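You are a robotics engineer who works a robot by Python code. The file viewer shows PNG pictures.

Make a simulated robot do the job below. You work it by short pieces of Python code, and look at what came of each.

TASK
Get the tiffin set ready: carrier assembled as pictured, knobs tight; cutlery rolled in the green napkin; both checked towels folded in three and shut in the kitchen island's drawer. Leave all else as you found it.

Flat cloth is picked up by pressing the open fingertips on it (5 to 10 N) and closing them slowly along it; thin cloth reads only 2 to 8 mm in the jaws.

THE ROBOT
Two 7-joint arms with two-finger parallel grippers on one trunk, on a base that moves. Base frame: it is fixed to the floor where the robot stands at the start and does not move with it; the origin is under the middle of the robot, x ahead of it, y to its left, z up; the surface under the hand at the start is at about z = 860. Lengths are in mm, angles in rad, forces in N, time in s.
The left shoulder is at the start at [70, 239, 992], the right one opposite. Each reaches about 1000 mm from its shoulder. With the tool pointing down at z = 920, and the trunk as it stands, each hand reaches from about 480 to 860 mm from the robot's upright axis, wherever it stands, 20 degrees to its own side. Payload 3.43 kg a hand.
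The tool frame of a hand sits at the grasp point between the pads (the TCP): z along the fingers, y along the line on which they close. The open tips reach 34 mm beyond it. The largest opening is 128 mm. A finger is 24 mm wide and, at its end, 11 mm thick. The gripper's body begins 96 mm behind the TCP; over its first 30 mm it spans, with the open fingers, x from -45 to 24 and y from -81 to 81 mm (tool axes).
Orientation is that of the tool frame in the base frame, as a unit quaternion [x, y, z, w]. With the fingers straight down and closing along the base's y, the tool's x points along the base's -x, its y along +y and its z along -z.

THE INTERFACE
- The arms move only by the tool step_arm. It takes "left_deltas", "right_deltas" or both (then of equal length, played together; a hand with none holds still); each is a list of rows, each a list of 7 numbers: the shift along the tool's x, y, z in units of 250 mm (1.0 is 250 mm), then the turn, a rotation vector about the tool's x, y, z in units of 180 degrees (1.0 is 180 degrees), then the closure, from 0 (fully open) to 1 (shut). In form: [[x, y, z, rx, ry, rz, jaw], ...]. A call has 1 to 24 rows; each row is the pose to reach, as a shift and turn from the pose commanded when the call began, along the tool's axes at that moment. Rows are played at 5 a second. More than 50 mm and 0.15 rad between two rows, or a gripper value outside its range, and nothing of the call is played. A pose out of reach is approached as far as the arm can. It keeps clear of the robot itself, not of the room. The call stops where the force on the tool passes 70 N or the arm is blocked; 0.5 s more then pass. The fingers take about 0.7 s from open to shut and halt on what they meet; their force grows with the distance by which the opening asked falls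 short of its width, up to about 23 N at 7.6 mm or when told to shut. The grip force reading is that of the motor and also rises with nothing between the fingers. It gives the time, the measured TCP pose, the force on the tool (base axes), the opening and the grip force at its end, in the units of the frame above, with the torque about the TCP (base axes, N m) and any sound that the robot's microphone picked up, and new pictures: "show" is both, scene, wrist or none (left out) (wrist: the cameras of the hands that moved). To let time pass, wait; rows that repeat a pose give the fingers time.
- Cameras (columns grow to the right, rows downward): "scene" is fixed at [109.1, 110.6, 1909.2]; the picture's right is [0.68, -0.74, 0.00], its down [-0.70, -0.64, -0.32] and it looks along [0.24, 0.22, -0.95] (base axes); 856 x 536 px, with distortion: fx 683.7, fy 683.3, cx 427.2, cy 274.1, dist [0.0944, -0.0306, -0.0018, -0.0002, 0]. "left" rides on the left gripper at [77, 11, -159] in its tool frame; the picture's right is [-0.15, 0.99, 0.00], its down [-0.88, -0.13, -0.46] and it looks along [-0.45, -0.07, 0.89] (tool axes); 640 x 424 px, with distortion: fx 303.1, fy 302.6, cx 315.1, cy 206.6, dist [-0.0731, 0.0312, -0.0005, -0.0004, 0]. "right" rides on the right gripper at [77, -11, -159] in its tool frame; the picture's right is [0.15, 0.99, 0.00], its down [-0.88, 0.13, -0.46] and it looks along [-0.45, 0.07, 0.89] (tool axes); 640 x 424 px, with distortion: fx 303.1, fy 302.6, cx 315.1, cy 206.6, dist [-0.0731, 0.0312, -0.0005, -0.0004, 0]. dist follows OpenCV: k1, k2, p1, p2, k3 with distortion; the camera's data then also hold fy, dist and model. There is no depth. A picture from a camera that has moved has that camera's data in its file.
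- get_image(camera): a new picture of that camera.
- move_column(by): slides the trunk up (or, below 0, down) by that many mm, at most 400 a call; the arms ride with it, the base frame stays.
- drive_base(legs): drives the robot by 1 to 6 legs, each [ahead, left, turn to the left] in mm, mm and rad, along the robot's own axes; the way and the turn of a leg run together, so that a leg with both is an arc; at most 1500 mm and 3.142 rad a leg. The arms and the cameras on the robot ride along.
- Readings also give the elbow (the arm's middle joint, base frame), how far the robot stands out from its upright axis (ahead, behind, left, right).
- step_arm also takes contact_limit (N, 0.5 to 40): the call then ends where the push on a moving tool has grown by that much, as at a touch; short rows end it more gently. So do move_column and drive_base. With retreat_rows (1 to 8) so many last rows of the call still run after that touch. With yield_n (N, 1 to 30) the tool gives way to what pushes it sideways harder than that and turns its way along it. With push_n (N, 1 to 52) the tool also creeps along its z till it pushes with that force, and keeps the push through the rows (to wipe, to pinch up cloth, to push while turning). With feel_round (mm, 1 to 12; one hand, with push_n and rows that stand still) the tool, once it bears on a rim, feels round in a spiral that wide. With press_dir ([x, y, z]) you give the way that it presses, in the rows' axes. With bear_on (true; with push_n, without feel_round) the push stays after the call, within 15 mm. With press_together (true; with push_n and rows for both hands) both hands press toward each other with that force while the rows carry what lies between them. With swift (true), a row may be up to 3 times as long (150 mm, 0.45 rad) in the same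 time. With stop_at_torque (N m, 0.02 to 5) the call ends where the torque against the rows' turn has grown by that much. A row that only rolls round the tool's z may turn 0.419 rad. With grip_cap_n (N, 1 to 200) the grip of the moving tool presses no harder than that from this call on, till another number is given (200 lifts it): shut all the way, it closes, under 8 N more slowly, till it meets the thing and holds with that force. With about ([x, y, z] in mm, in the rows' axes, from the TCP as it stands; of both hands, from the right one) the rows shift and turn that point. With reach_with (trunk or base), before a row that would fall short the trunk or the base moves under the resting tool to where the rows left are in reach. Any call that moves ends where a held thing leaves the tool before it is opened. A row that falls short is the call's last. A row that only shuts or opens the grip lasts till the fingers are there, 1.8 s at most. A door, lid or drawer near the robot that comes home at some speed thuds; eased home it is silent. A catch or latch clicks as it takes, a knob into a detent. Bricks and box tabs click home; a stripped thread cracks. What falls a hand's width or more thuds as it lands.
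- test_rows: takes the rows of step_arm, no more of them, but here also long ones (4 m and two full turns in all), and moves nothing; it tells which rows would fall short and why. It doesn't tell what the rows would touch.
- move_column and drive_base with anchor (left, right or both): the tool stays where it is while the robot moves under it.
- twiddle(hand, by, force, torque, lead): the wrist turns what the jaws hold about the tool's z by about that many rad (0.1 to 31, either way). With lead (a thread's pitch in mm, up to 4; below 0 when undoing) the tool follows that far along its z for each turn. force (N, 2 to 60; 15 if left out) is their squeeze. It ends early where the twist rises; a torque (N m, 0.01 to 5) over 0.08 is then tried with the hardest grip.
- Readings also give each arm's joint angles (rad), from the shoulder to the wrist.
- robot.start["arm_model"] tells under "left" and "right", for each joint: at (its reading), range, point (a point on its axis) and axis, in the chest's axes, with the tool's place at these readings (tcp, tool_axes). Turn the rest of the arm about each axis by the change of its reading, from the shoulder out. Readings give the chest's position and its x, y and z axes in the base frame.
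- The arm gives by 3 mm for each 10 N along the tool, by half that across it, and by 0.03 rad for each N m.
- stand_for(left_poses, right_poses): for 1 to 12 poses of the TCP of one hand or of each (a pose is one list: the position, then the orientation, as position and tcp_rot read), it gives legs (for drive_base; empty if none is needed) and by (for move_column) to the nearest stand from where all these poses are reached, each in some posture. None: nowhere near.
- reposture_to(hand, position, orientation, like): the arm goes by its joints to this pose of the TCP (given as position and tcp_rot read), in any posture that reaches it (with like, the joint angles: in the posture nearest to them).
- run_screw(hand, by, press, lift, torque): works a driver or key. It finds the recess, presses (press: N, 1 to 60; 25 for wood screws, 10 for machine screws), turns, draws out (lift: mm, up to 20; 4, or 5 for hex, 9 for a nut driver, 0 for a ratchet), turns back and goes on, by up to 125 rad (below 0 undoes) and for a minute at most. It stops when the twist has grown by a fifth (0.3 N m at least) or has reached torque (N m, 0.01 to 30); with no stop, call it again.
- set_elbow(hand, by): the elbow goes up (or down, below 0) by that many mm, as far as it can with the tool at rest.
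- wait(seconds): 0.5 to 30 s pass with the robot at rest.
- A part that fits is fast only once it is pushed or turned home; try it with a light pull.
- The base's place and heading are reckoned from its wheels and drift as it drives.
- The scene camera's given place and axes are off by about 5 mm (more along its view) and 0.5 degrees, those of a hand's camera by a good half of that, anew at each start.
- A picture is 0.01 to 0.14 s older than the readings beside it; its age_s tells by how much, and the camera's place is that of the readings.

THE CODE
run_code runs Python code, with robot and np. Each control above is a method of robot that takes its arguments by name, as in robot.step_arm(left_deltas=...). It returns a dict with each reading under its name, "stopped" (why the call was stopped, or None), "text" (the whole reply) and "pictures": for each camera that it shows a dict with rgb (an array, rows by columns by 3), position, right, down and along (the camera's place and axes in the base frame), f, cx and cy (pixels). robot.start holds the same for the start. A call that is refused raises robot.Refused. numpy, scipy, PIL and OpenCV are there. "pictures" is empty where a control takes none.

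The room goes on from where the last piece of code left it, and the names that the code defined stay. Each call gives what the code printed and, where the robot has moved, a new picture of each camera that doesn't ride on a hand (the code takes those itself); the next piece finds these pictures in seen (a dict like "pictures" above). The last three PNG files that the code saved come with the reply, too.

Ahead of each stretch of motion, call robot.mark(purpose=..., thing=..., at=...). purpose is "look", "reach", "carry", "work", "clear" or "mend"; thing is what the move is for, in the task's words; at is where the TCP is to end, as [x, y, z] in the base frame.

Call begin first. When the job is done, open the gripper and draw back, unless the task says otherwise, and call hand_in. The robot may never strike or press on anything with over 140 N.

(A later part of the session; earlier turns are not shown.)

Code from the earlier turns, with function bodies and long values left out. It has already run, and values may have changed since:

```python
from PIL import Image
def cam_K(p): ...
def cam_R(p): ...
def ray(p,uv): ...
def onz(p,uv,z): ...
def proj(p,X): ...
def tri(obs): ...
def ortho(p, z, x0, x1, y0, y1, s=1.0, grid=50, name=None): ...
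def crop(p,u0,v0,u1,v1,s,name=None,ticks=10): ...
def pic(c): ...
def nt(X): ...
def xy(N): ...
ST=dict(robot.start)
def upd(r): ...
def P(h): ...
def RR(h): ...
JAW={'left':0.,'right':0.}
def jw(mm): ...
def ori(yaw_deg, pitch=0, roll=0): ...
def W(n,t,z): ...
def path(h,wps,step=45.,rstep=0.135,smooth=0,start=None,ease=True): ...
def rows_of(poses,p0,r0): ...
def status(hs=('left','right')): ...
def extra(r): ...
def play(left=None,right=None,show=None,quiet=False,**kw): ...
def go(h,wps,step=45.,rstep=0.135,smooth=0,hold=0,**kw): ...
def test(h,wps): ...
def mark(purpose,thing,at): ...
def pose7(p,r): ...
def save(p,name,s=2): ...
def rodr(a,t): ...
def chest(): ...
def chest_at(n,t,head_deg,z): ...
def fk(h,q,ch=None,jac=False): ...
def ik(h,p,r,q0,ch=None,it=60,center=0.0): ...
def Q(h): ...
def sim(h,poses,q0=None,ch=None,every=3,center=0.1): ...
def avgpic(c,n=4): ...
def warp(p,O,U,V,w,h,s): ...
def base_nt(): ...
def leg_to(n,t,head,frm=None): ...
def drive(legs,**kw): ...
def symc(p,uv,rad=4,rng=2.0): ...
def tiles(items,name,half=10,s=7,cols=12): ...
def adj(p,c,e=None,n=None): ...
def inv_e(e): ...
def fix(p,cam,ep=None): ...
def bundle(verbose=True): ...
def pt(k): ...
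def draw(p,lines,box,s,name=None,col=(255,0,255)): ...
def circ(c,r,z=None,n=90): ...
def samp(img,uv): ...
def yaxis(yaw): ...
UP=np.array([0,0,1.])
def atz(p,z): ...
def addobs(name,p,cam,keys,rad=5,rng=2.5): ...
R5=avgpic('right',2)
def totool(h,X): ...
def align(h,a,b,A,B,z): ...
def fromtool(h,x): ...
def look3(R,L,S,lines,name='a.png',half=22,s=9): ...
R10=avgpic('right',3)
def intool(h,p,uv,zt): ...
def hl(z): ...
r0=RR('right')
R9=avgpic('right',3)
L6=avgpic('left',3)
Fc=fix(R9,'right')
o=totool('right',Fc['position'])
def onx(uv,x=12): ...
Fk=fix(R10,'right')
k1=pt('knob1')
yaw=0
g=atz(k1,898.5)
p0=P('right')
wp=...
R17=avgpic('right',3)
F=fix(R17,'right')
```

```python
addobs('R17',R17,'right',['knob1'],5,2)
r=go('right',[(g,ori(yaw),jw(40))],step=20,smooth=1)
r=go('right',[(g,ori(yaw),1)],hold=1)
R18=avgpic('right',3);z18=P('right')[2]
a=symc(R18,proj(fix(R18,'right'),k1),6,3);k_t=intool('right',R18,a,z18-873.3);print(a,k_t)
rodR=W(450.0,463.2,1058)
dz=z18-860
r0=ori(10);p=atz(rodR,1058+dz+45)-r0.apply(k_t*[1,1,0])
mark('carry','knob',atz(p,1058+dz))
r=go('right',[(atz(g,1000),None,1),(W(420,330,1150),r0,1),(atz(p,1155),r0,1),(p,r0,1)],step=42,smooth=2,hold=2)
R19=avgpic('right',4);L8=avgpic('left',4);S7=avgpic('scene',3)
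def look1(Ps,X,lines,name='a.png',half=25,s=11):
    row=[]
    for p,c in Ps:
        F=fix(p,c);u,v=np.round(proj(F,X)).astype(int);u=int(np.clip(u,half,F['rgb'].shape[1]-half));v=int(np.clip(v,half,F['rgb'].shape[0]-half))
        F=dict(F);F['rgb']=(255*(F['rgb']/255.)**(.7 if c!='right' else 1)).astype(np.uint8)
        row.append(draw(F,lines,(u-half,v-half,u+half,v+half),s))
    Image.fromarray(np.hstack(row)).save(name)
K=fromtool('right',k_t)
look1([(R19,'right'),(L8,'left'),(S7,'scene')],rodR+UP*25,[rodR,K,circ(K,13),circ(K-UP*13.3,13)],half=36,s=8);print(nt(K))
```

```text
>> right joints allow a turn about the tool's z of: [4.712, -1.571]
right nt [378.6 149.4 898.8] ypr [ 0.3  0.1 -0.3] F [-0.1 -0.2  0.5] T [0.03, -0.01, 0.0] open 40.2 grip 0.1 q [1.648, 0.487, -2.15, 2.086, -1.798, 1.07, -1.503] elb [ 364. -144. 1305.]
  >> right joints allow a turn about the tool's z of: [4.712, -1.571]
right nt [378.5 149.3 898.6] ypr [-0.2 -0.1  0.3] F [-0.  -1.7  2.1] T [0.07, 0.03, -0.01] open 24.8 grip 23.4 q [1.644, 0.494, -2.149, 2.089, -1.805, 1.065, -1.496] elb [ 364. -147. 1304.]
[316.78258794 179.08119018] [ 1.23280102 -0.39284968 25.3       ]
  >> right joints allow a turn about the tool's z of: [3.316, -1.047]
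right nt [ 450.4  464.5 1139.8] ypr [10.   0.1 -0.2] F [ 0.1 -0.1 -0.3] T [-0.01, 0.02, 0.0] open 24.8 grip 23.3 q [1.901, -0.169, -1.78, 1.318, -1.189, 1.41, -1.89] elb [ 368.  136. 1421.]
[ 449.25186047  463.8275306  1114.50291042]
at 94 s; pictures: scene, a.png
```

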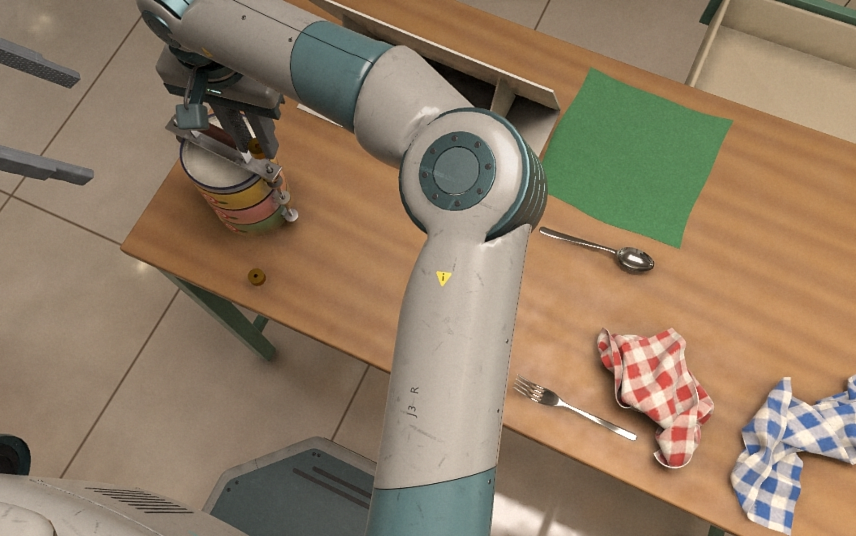

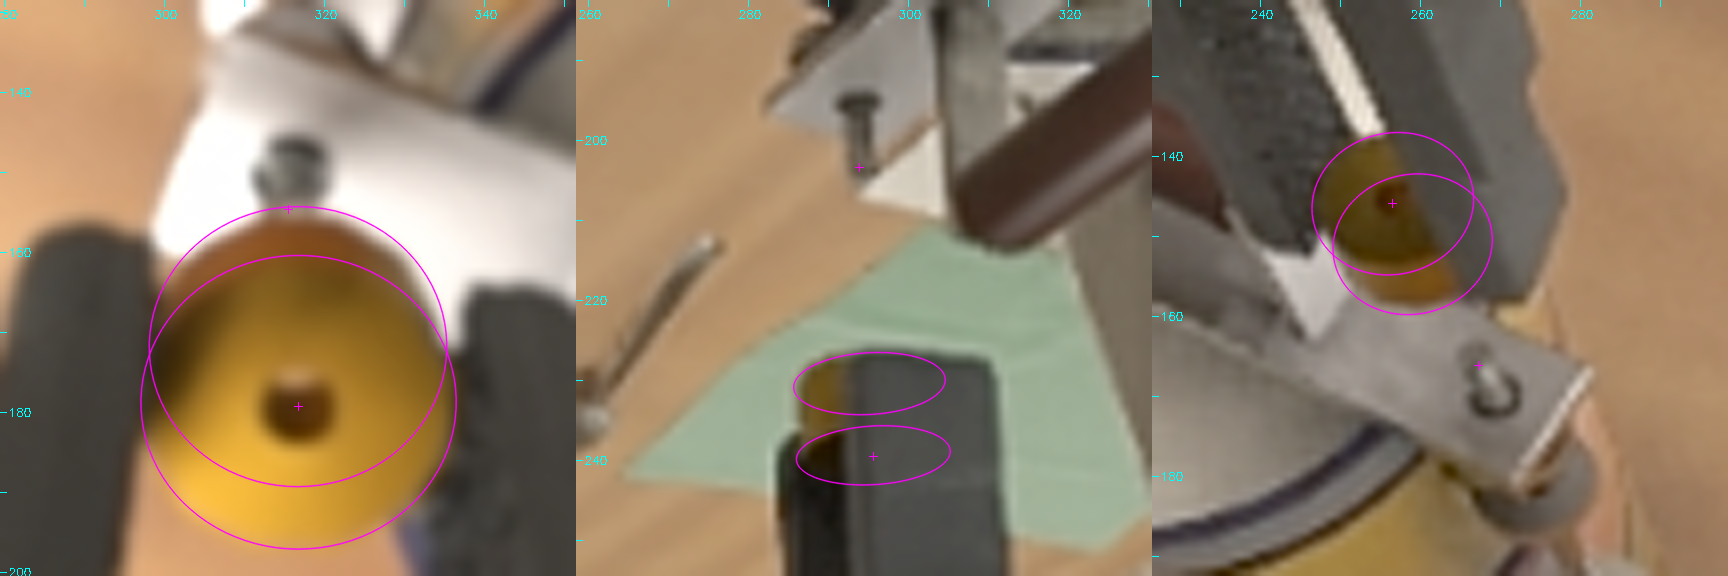

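```python
p0=P('right')+W(.7,-.2,0)
r=go('right',[(atz(p0,1104),r0,1)],step=18,quiet=True)
r=go('right',[(atz(p0,1086),r0,1)],step=2.5,contact_limit=5)
R19=avgpic('right',4);L8=avgpic('left',4);S7=avgpic('scene',3);K=fromtool('right',k_t)
look1([(R19,'right'),(L8,'left'),(S7,'scene')],rodR,[rodR,K],half=30,s=9);print(nt(K))
```

```text
>> right joints allow a turn about the tool's z of: [3.491, -1.047]
  >> right joints allow a turn about the tool's z of: [3.665, -1.047]
right nt [ 451.1  464.  1087.5] ypr [10.  -0.1  0.1] F [ 0.  -0.9  1.8] T [0.0, -0.02, 0.01] open 24.8 grip 22.9 q [1.827, -0.169, -1.826, 1.346, -1.253, 1.342, -1.866] elb [ 376.  136. 1391.]
[ 449.98293352  463.44574477 1062.19654254]
at 97 s; pictures: scene, a.png
```

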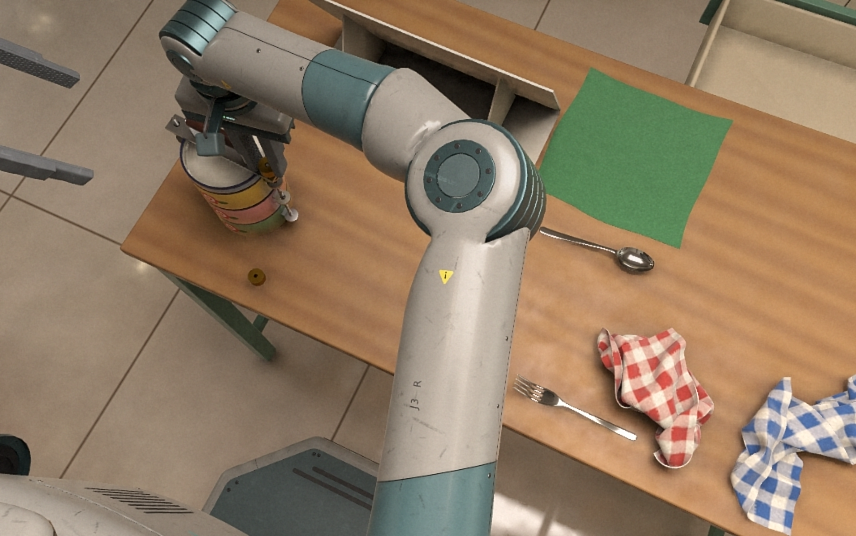

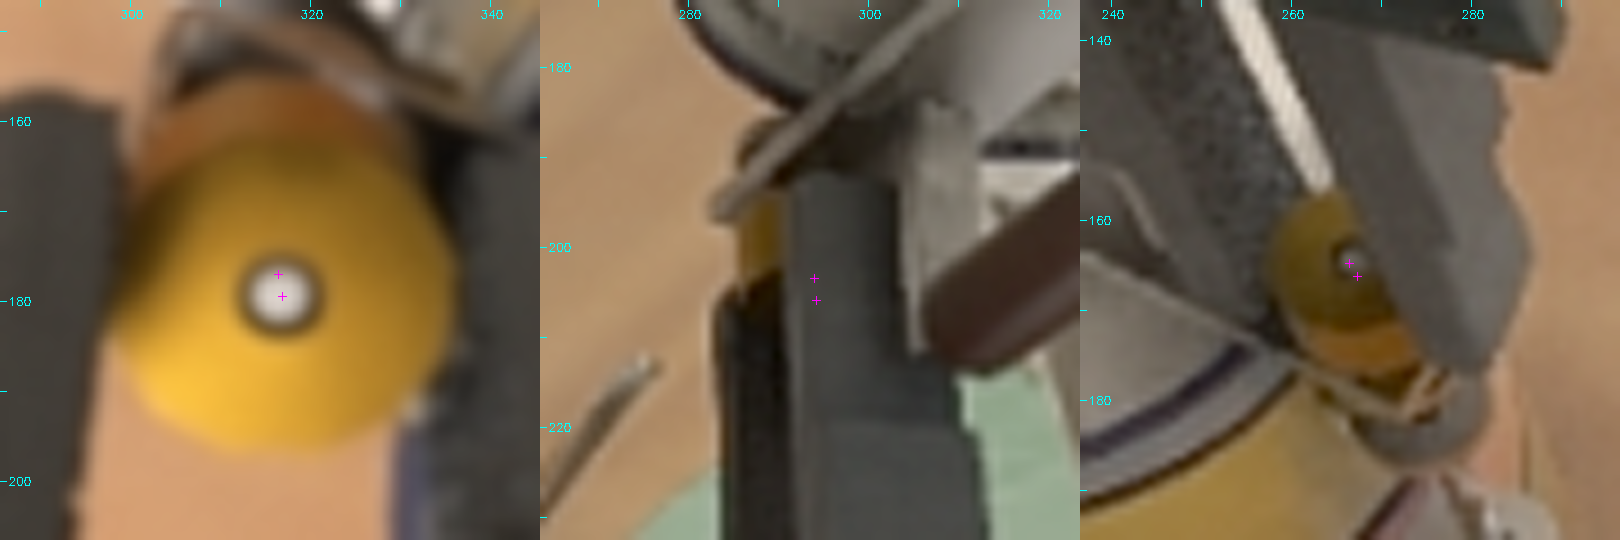

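```python
mark('work','knob',P('right')-UP*4)
def turn(h,ang,step=.3,about=None,**kw):
    n=int(np.ceil(abs(ang)/step));rows=[[0,0,0,0,0,ang*(i+1)/n/np.pi,JAW[h]] for i in range(n)]
    if about is not None: kw['about']=[float(v) for v in about]
    r=upd(robot.step_arm(**{h+'_deltas':rows},**kw));extra(r);status((h,));return r
r=turn('right',3.3,.25,about=k_t,push_n=5,stop_at_torque=0.15)
R19=avgpic('right',3);L8=avgpic('left',3);S7=avgpic('scene',2);K=fromtool('right',k_t)
look1([(R19,'right'),(L8,'left'),(S7,'scene')],rodR,[rodR,K],half=30,s=9);print(nt(K))
```

```text
>> right joints allow a turn about the tool's z of: [0.873, -4.363]
right nt [ 448.6  463.6 1086.6] ypr [-178.9   -0.2   -0. ] F [-2.2 -0.4  3.1] T [0.1, 0.07, 0.02] open 24.6 grip 23.1 q [2.065, -0.274, -2.164, 1.347, -0.846, 1.065, 1.262] elb [ 336.  175. 1469.]
[ 449.76882403  464.05495261 1061.29559396]
at 100 s; pictures: scene, a.png
```

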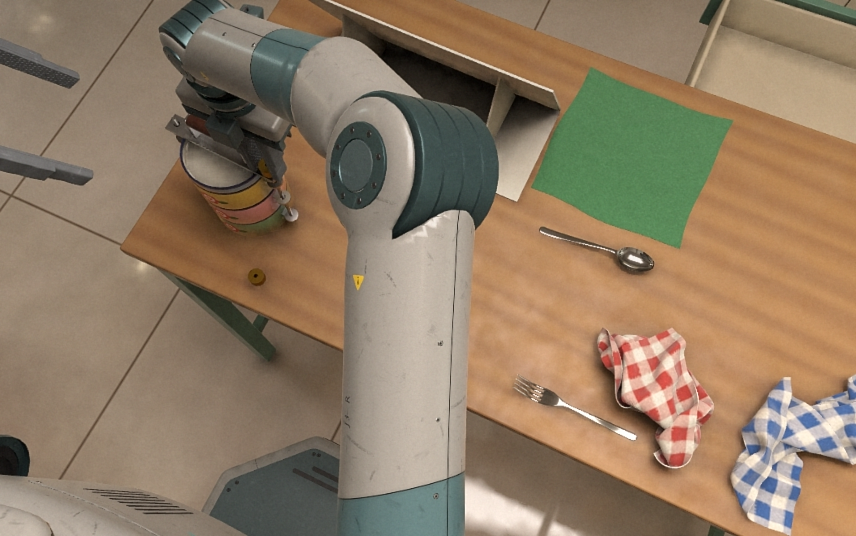

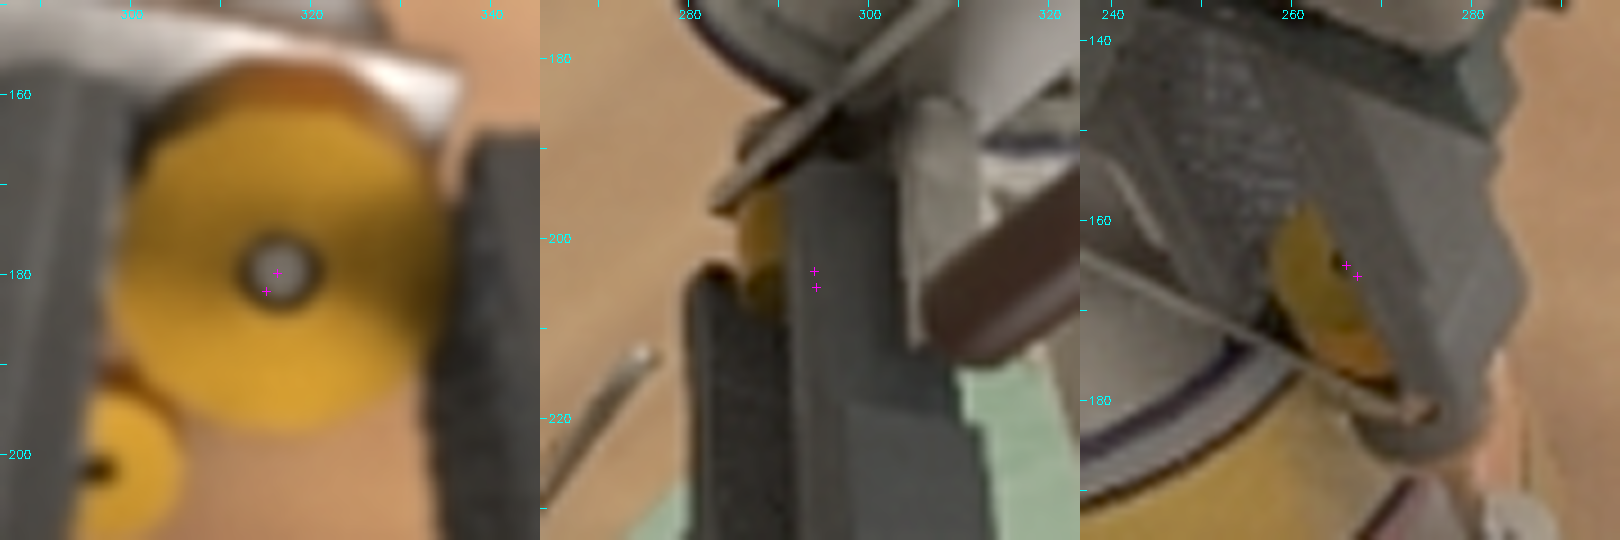

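```python
p=W(449.9,463.7,1087.3)
r=go('right',[(P('right')+UP*.5,None,jw(33))],quiet=True)
d=totool('right',p);n=8
rows=[[*(d/250*min(1,(i+1)/2)),0,0,-3.0*(i+1)/n/np.pi,jw(33)] for i in range(n)]
r=upd(robot.step_arm(right_deltas=[list(map(float,x)) for x in rows]));status(('right',))
r=upd(robot.twiddle(hand='right',by=22,force=15,torque=0.25,lead=1.25));print(r['text']);status(('right',));JAW['right']=jw(ST['right_opening'])
R19=avgpic('right',3);L8=avgpic('left',3);S7=avgpic('scene',2)
look1([(R19,'right'),(L8,'left'),(S7,'scene')],rodR,[rodR],half=30,s=9)
crop(L8,220,30,420,240,4,'b.png')
```

```text
>> right joints allow a turn about the tool's z of: [1.047, -4.363]
right nt [ 449.6  464.  1087.5] ypr [-7.1 -0.1 -0.1] F [-0.2 -0.   0. ] T [0.0, -0.02, -0.01] open 32.6 grip 0.0 q [1.778, -0.159, -1.759, 1.349, -1.323, 1.403, -1.543] elb [ 381.  132. 1374.]
clock: 147.7
left_position: [130.4, 736.6, 1184.8]
left_tcp_rot: [0.264, 0.917, -0.085, 0.288]
left_wrist_force: [0.2, -0.7, 0.0]
left_mean force: [0.07, -0.73, 0.14]
left_ft_torque: [0.06, 0.07, -0.01]
left_opening: 128.0
left_grasp_force: 0.1
left_joint angles: [2.297, 1.613, -1.99, 2.262, 1.869, -1.227, -0.208]
left_elbow: [-302.0, 889.0, 1291.0]
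right_position: [286.7, 578.0, 1079.7]
right_tcp_rot: [1.0, 0.007, -0.004, 0.01]
right_wrist_force: [0.1, -0.1, 0.3]
right_mean force: [0.09, -0.19, 0.06]
right_ft_torque: [0.02, 0.01, -0.01]
right_opening: 0.0
right_grasp_force: 18.4
right_joint angles: [1.805, -0.176, -1.82, 1.332, -1.262, 1.367, 1.744]
right_elbow: [318.0, 247.0, 1382.0]
trunk travel left (down, up): [-773.0, 167.0]
robot x, y, heading: [-172.6, 222.7, 0.312]
stands out: [650.0, 300.0, 750.0, 300.0]
chest position: [-174.1, 230.6, 1292.8]
chest axes: [[0.9505, 0.3107, -0.0033], [-0.3107, 0.9505, -0.0027], [0.0023, 0.0036, 1.0]]
fingers rolled: 16.232
strokes: 6
stopped: the grip shut on nothing
right nt [ 449.4  463.  1079.7] ypr [163.   -0.5   1.1] F [ 0.1 -0.1  0.3] T [0.02, 0.01, -0.01] open 0.0 grip 18.4 q [1.805, -0.176, -1.82, 1.332, -1.262, 1.367, 1.744] elb [ 378.  138. 1382.]
at 148 s; pictures: scene, a.png, b.png
```

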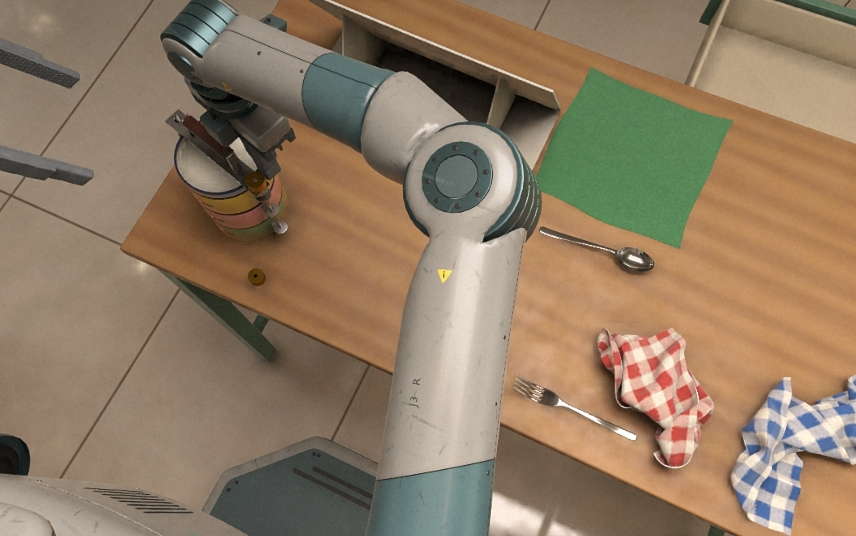

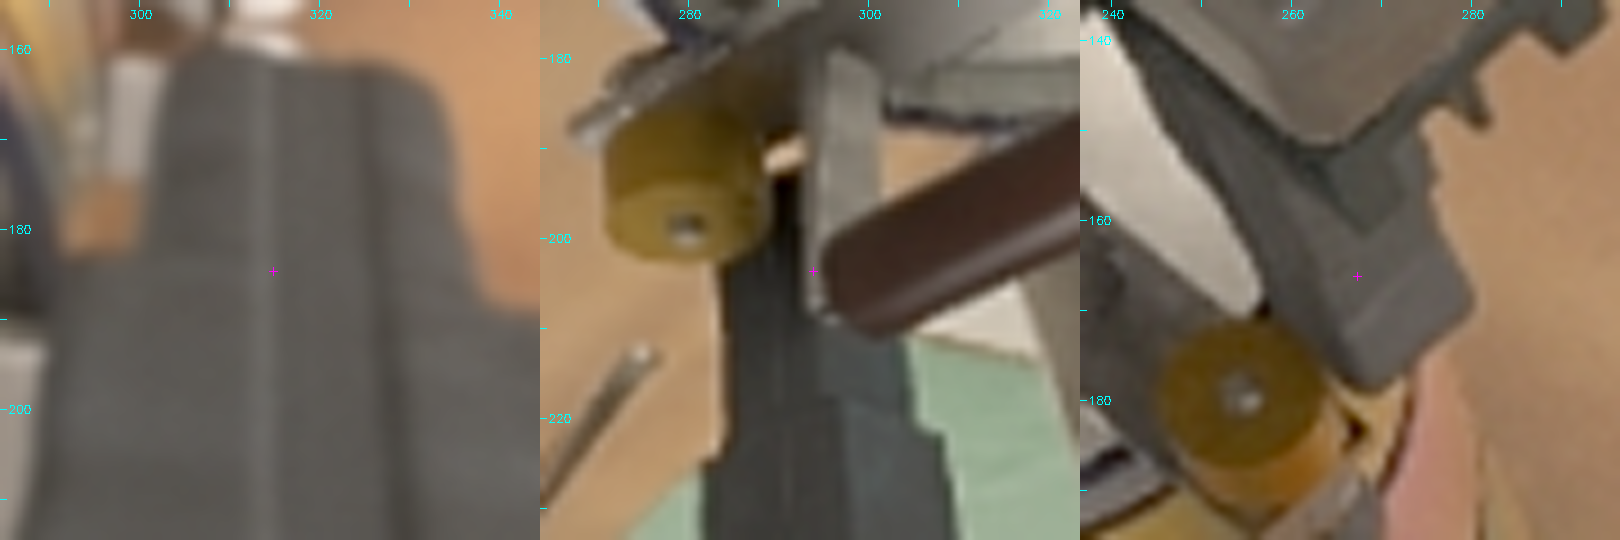

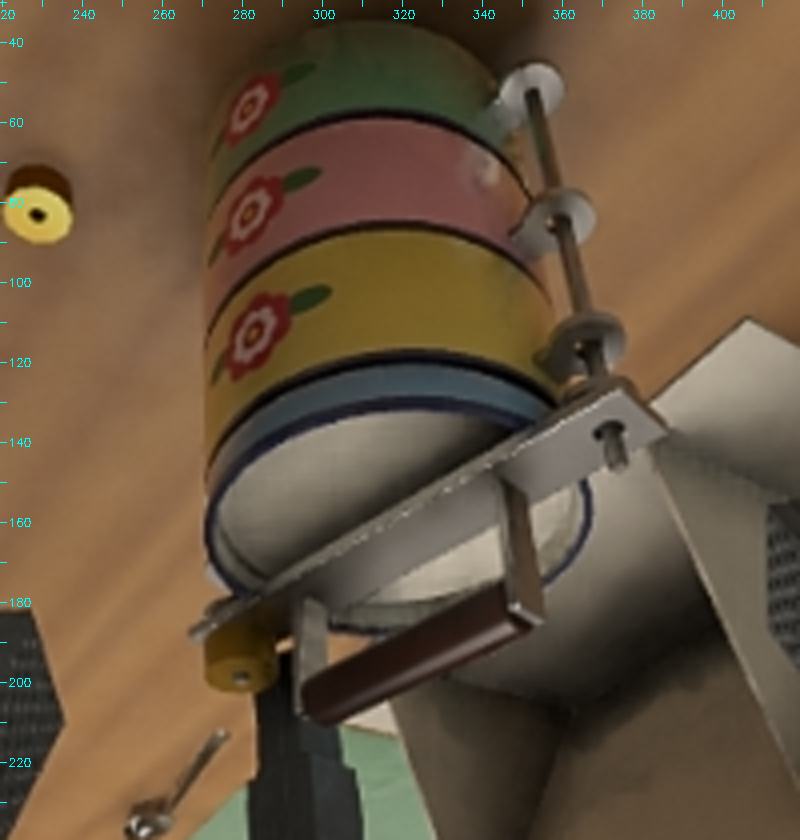

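```python
X,e=tri([(fix(L8,'left'),(279.9,199.0)),(fix(S7,'scene'),(254.6,179.7))]);print('rod R tip',nt(X).round(1),e)
crop(S7,150,90,310,260,6,'a.png');save(R19,'b.png');crop(L8,340,110,400,160,14,'c.png')
```

```text
rod R tip [ 424.5  468.4 1059.1] [0.25, 0.25]
at 148 s; pictures: a.png, b.png, c.png
```

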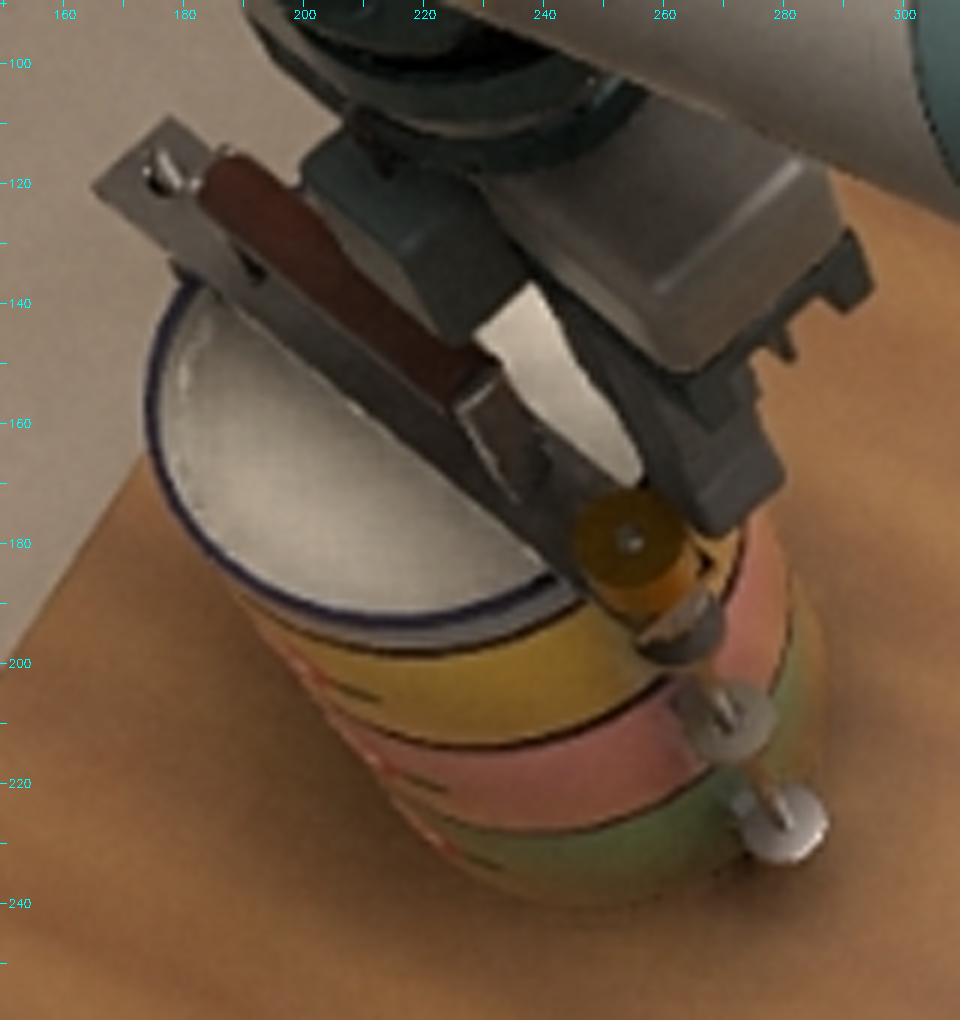

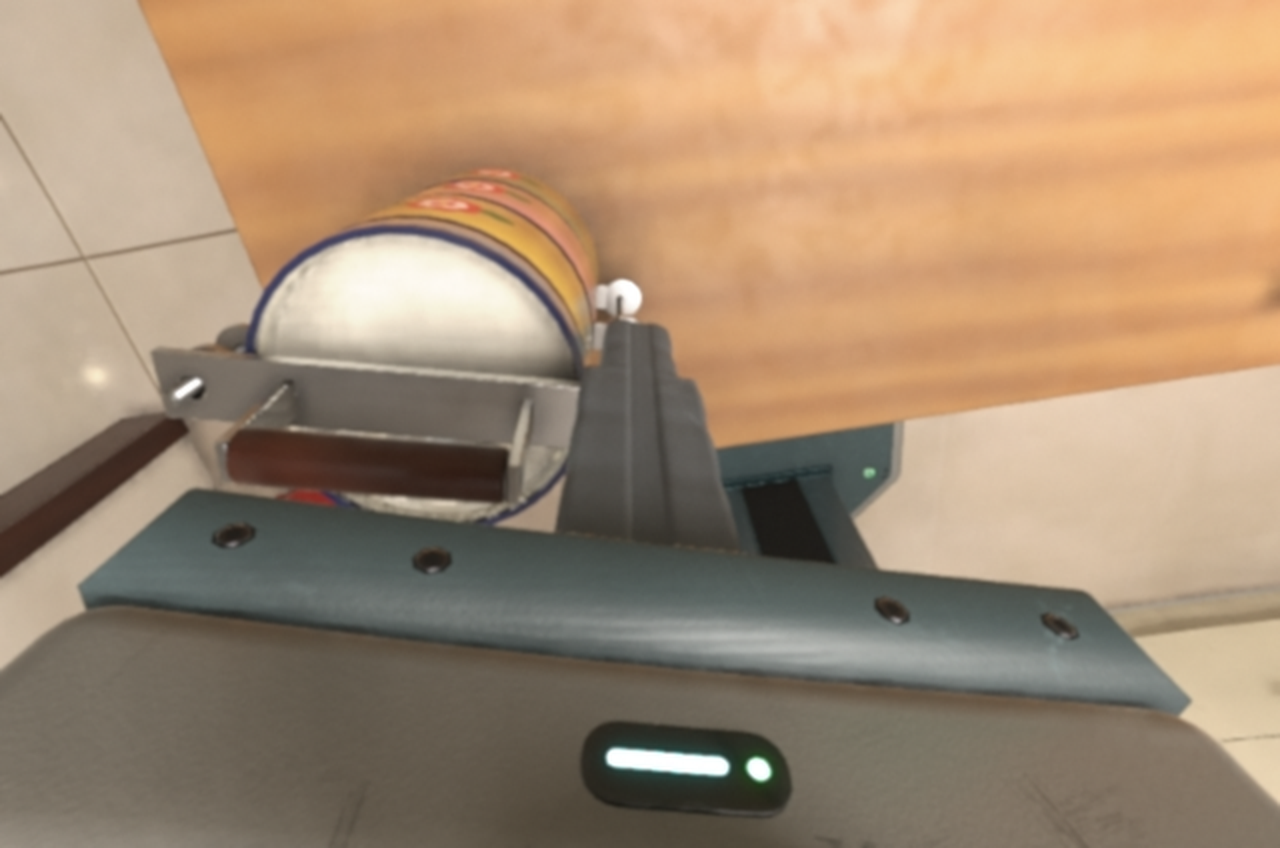

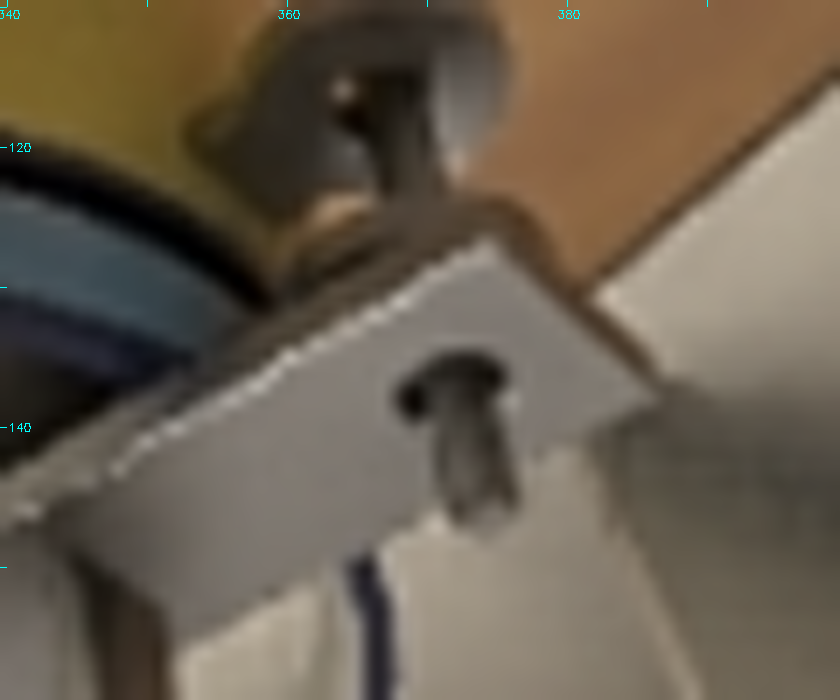

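```python
rodR=X.copy()
rodL,e=tri([(fix(L8,'left'),(374.0,146.0)),(fix(S7,'scene'),(175.8,115.4)),(fix(R19,'right'),(88.3,197.3))]);print(nt(rodL).round(1),e,np.linalg.norm(rodL-rodR))
d=nt(rodL-rodR);hy=np.degrees(np.arctan2(d[1],d[0]));print('handle dir',hy)
y0=hy-180+55
JAW['right']=1.
mark('mend','knob',atz(rodR,1085))
p0=P('right')
r=go('right',[(atz(p0,1140),None,1),(atz(rodR,1142),ori(-130),jw(36)),(atz(rodR,1135),ori(y0),jw(36))],step=25,rstep=.14,smooth=1,hold=1)
R19=avgpic('right',3);L8=avgpic('left',3);S7=avgpic('scene',2)
look1([(R19,'right'),(L8,'left'),(S7,'scene')],rodR,[rodR,circ(rodR,13,1058.5),circ(rodR,13,1044.5)],half=30,s=9)
```

```text
[ 465.   616.3 1058. ] [0.36, 0.5, 0.46] 153.36618605818165
handle dir 74.65702681894167
  >> right joints allow a turn about the tool's z of: [4.014, -2.269]
right nt [ 423.6  467.8 1135.3] ypr [-50.4   0.2   0.4] F [ 0.3 -0.3  0.4] T [0.01, 0.07, 0.0] open 37.1 grip 0.1 q [1.745, -0.143, -1.566, 1.414, -1.403, 1.569, -0.7] elb [ 384.  126. 1366.]
at 153 s; pictures: scene, a.png
```

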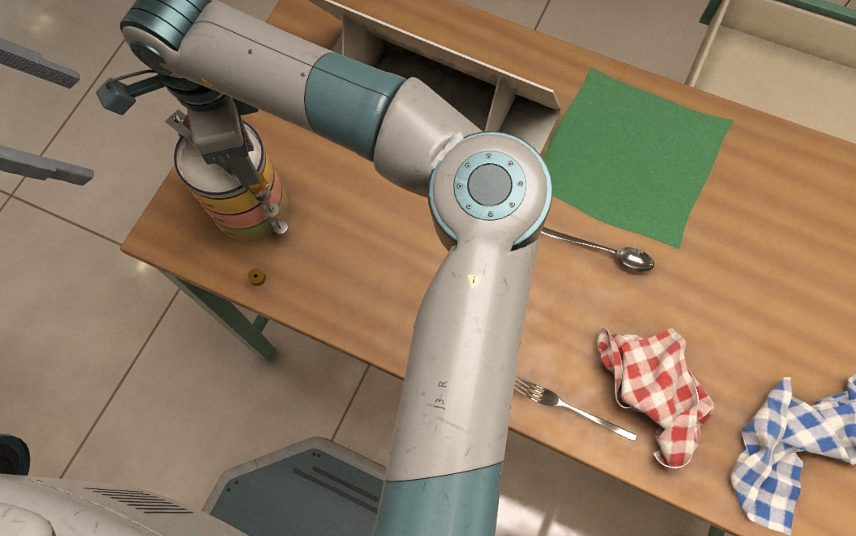

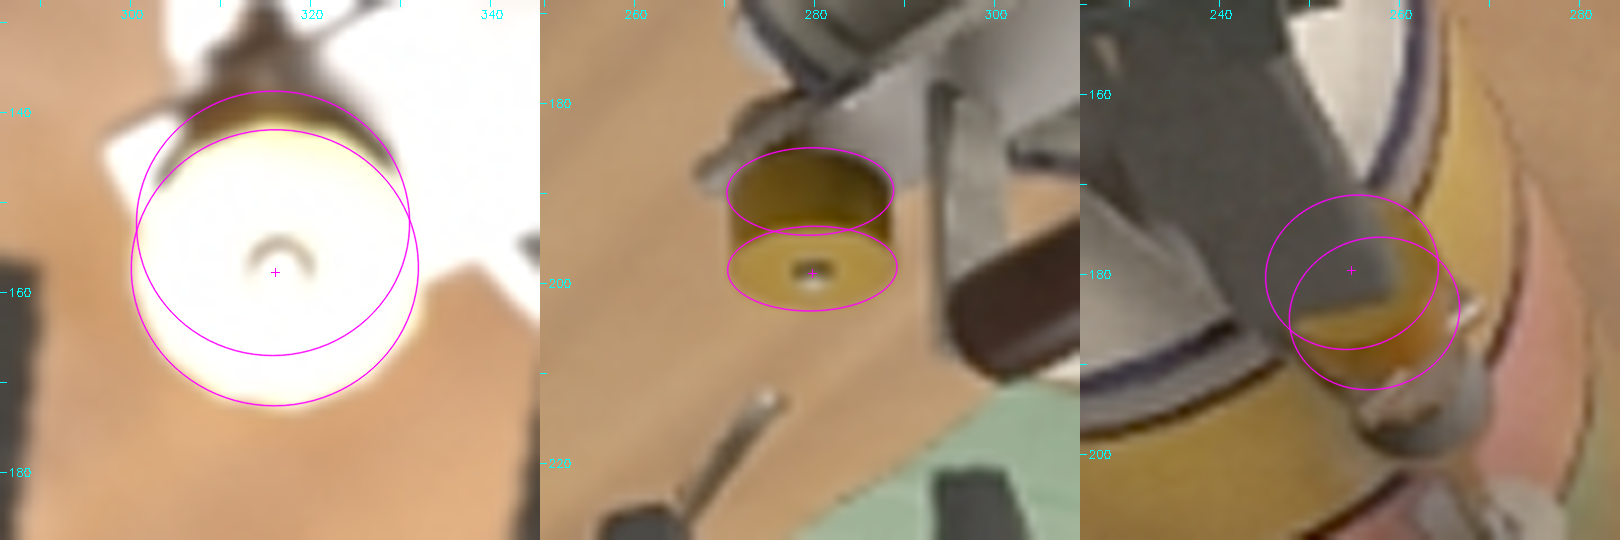

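```python
mark('work','knob',atz(rodR,1085))
p=atz(rodR+W(.2,.3,0),1084.5)
r=go('right',[(p,ori(y0),jw(34))],step=18,smooth=1)
r=go('right',[(p,ori(y0),1)],hold=1)
r=turn('right',1.9,.1,stop_at_torque=0.2)
L9=avgpic('left',3);a=crop(L8,240,30,400,220,4.5);b=crop(L9,240,30,400,220,4.5);Image.fromarray(np.hstack([a,b])).save('a.png')
```

```text
>> right joints allow a turn about the tool's z of: [4.014, -2.269]
right nt [ 425.   468.5 1084.2] ypr [-50.3  -0.3  -0.5] F [ 0.2 -0.2  0.2] T [0.02, 0.04, 0.0] open 34.1 grip 0.1 q [1.677, -0.155, -1.623, 1.41, -1.456, 1.525, -0.698] elb [ 387.  131. 1336.]
  >> right joints allow a turn about the tool's z of: [4.014, -2.269]
right nt [ 425.1  468.5 1084.4] ypr [-50.3   0.1  -0.1] F [-1.  -1.5  0.7] T [-0.04, 0.05, 0.02] open 24.2 grip 22.9 q [1.677, -0.15, -1.621, 1.417, -1.459, 1.518, -0.698] elb [ 388.  129. 1336.]
  >> right joints allow a turn about the tool's z of: [3.491, -2.793] | stopped in row 6 (right hand): the torque grew by the amount asked; the commanded pose is now the measured one
right nt [ 425.6  469.4 1084.4] ypr [-79.6   0.4  -0.1] F [-0.5 -1.   0.5] T [0.01, -0.06, 0.0] open 24.0 grip 23.3 q [1.688, -0.15, -1.635, 1.415, -1.445, 1.501, -0.187] elb [ 387.  129. 1340.]
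at 157 s; pictures: scene, a.png
```

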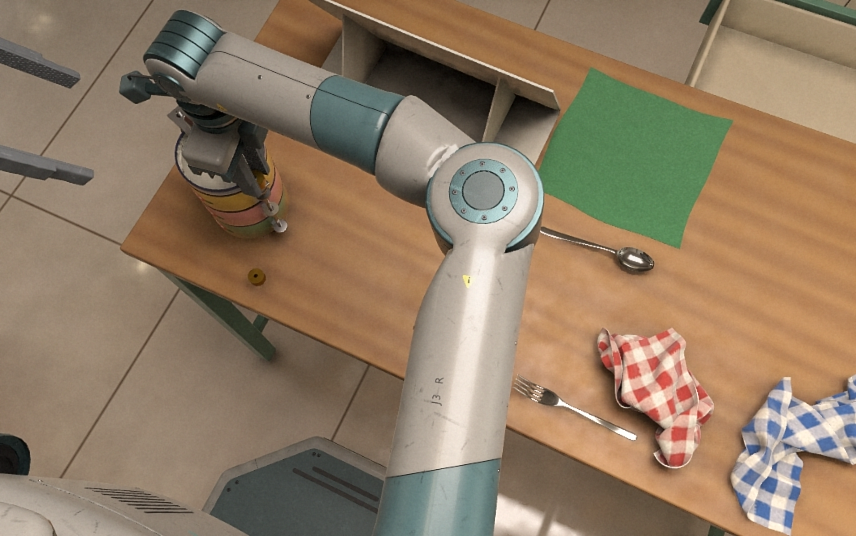

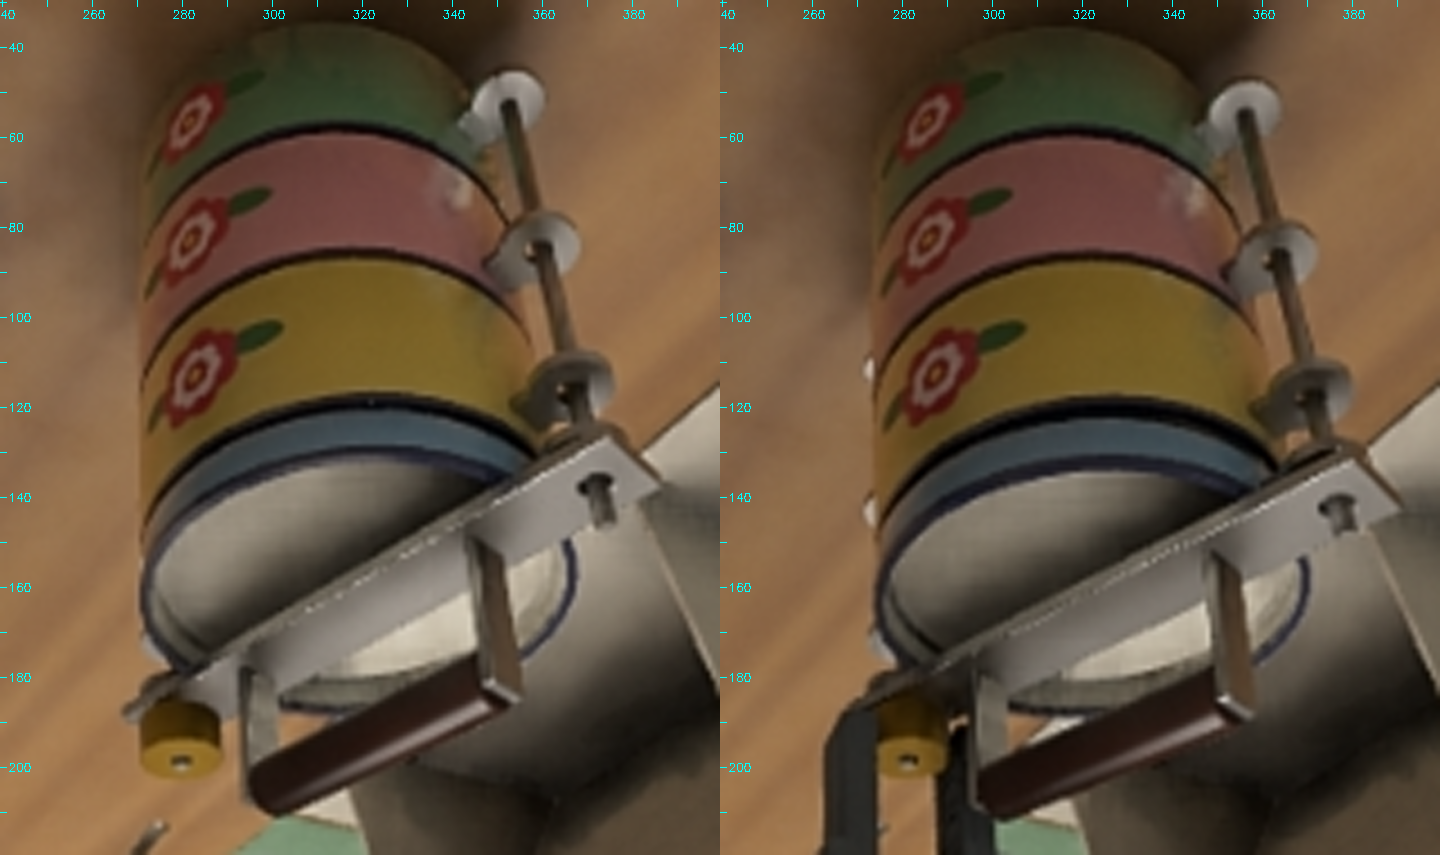

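```python
p0=P('right');pk=W(410,270,1160);rk=ori(20,-22)
mark('clear','knob',pk)
r=go('right',[(p0,None,jw(36))],quiet=True)
r=go('right',[(atz(p0,1150),None,jw(36)),(W(415,380,1170),ori(-45),jw(36)),(pk,rk,jw(36))],smooth=1.5,hold=1)
R20=avgpic('right',3);L9=avgpic('left',4);S8=avgpic('scene',3)
save(R20,'b.png')
look1([(R20,'right'),(L9,'left'),(S8,'scene')],rodL,[rodL],half=25,s=11)
look1([(R20,'right'),(L9,'left'),(S8,'scene')],rodR,[rodR],'c.png',half=25,s=11)
```

```text
>> right joints allow a turn about the tool's z of: [3.491, -2.793]
  >> right joints allow a turn about the tool's z of: [4.712, -1.222]
right nt [ 410.5  269.8 1159.2] ypr [ 20.3 -22.    0.1] F [-1.9 -2.3 -1. ] T [0.47, -0.24, 0.1] open 36.0 grip 0.1 q [1.775, 0.384, -1.532, 2.189, -1.735, 1.511, -1.669] elb [ 373.  -98. 1378.]
at 162 s; pictures: scene, b.png, a.png, c.png
```

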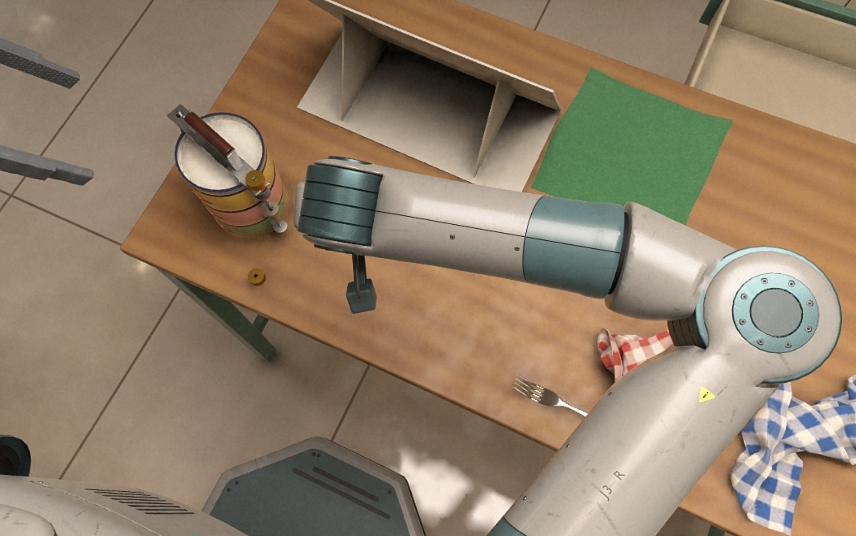

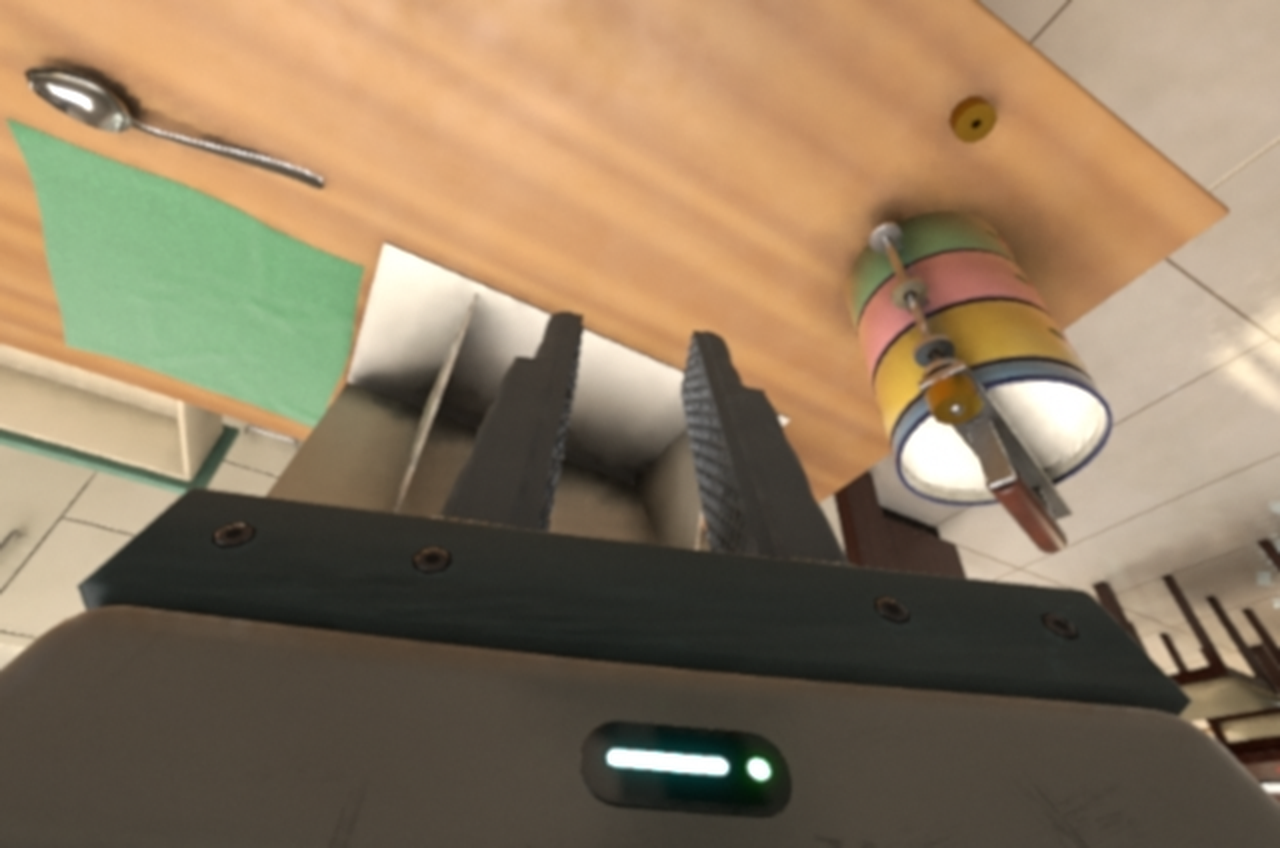

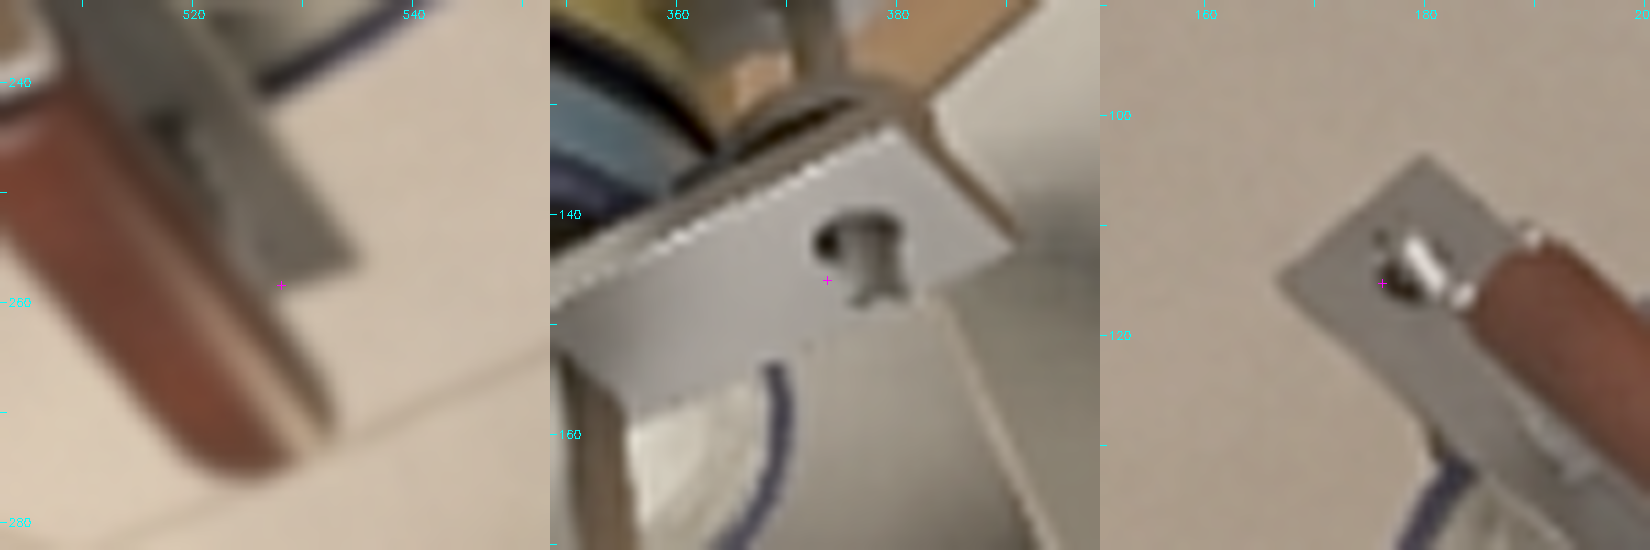

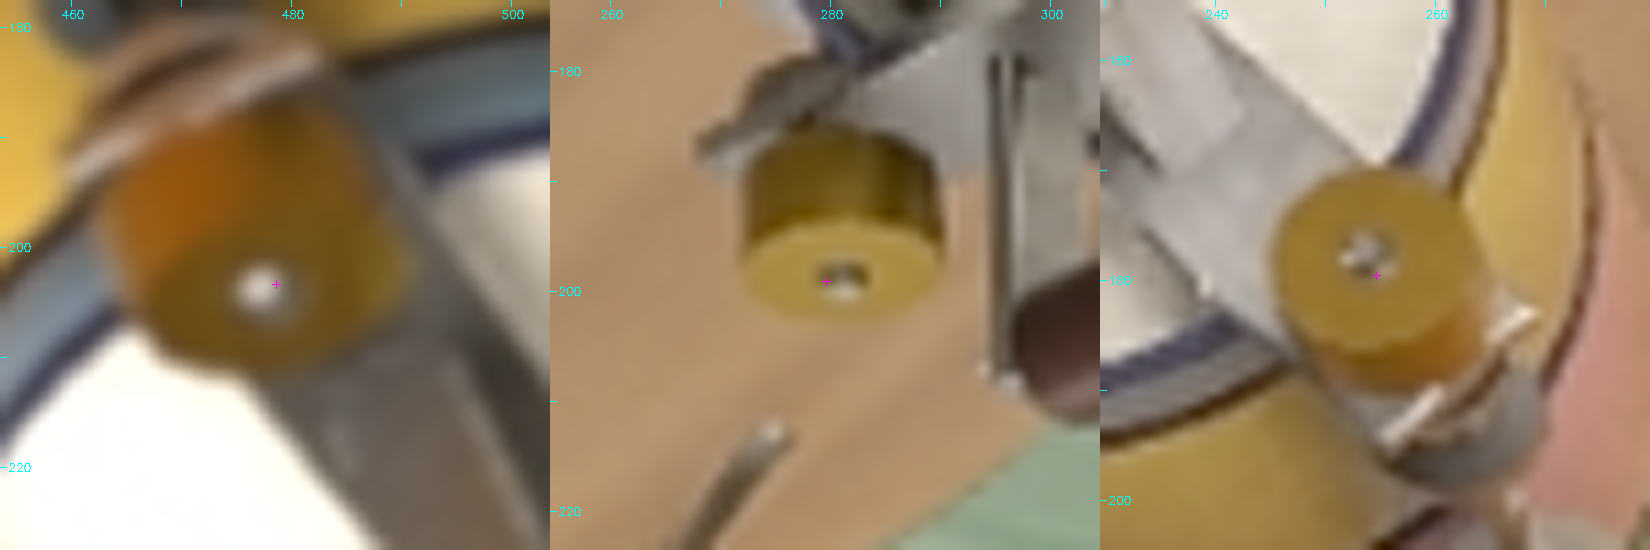

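```python
rodL,e=tri([(fix(L9,'left'),(378.6,147.3)),(fix(S8,'scene'),(177.6,111.0))]);print(nt(rodL).round(1),e)
rodR,e=tri([(fix(L9,'left'),(281.2,199.2)),(fix(S8,'scene'),(253.5,177.6)),(fix(R20,'right'),(477.4,204))]);print(nt(rodR).round(1),e,np.linalg.norm(rodL-rodR))
addobs('R20',R20,'right',['knob2'],3,2)
k2=pt('knob2');print(nt(k2));yaw=15;g=atz(k2,898.5)
wp=[(W(310,560,1170),ori(-20,-15),jw(70)),(atz(g+W(-12,0,0),1100),ori(yaw),jw(46)),(atz(g+W(-4,0,0),990),ori(yaw),jw(46)),(atz(g,940),ori(yaw),jw(46))]
test('left',wp+[(g,ori(yaw)),(atz(g,1130),ori(yaw)),(atz(rodL,1130),ori(20))])
ql,_=sim('left',path('left',wp),every=4)
```

```text
[ 471.4  617.7 1058.5] [0.2, 0.2]
[ 426.3  469.9 1059.1] [0.49, 1.19, 1.21] 154.48670666075574
[339.57429892 471.04533228 873.66708432]
every row is in reach
0 [ 2.06  1.56 -1.75  2.33  1.79 -1.25  0.03] err 0.0 marg 0.18 elb [   3.  937. 1306.]
4 [ 2.06  1.18 -1.75  2.46  1.73 -1.45  0.93] err 15.5 marg 0.06 elb [ 141.  893. 1381.]
8 [ 1.85  0.89 -1.71  2.41  1.69 -1.48  1.62] err 0.0 marg 0.1 elb [ 250.  825. 1371.]
12 [ 1.52  0.81 -1.76  2.31  1.39 -1.43  1.77] err 0.0 marg 0.2 elb [ 284.  801. 1271.]
13 [ 1.41  0.81 -1.75  2.27  1.29 -1.42  1.75] err 0.0 marg 0.24 elb [ 282.  799. 1237.]
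at 162 s; pictures: scene
```

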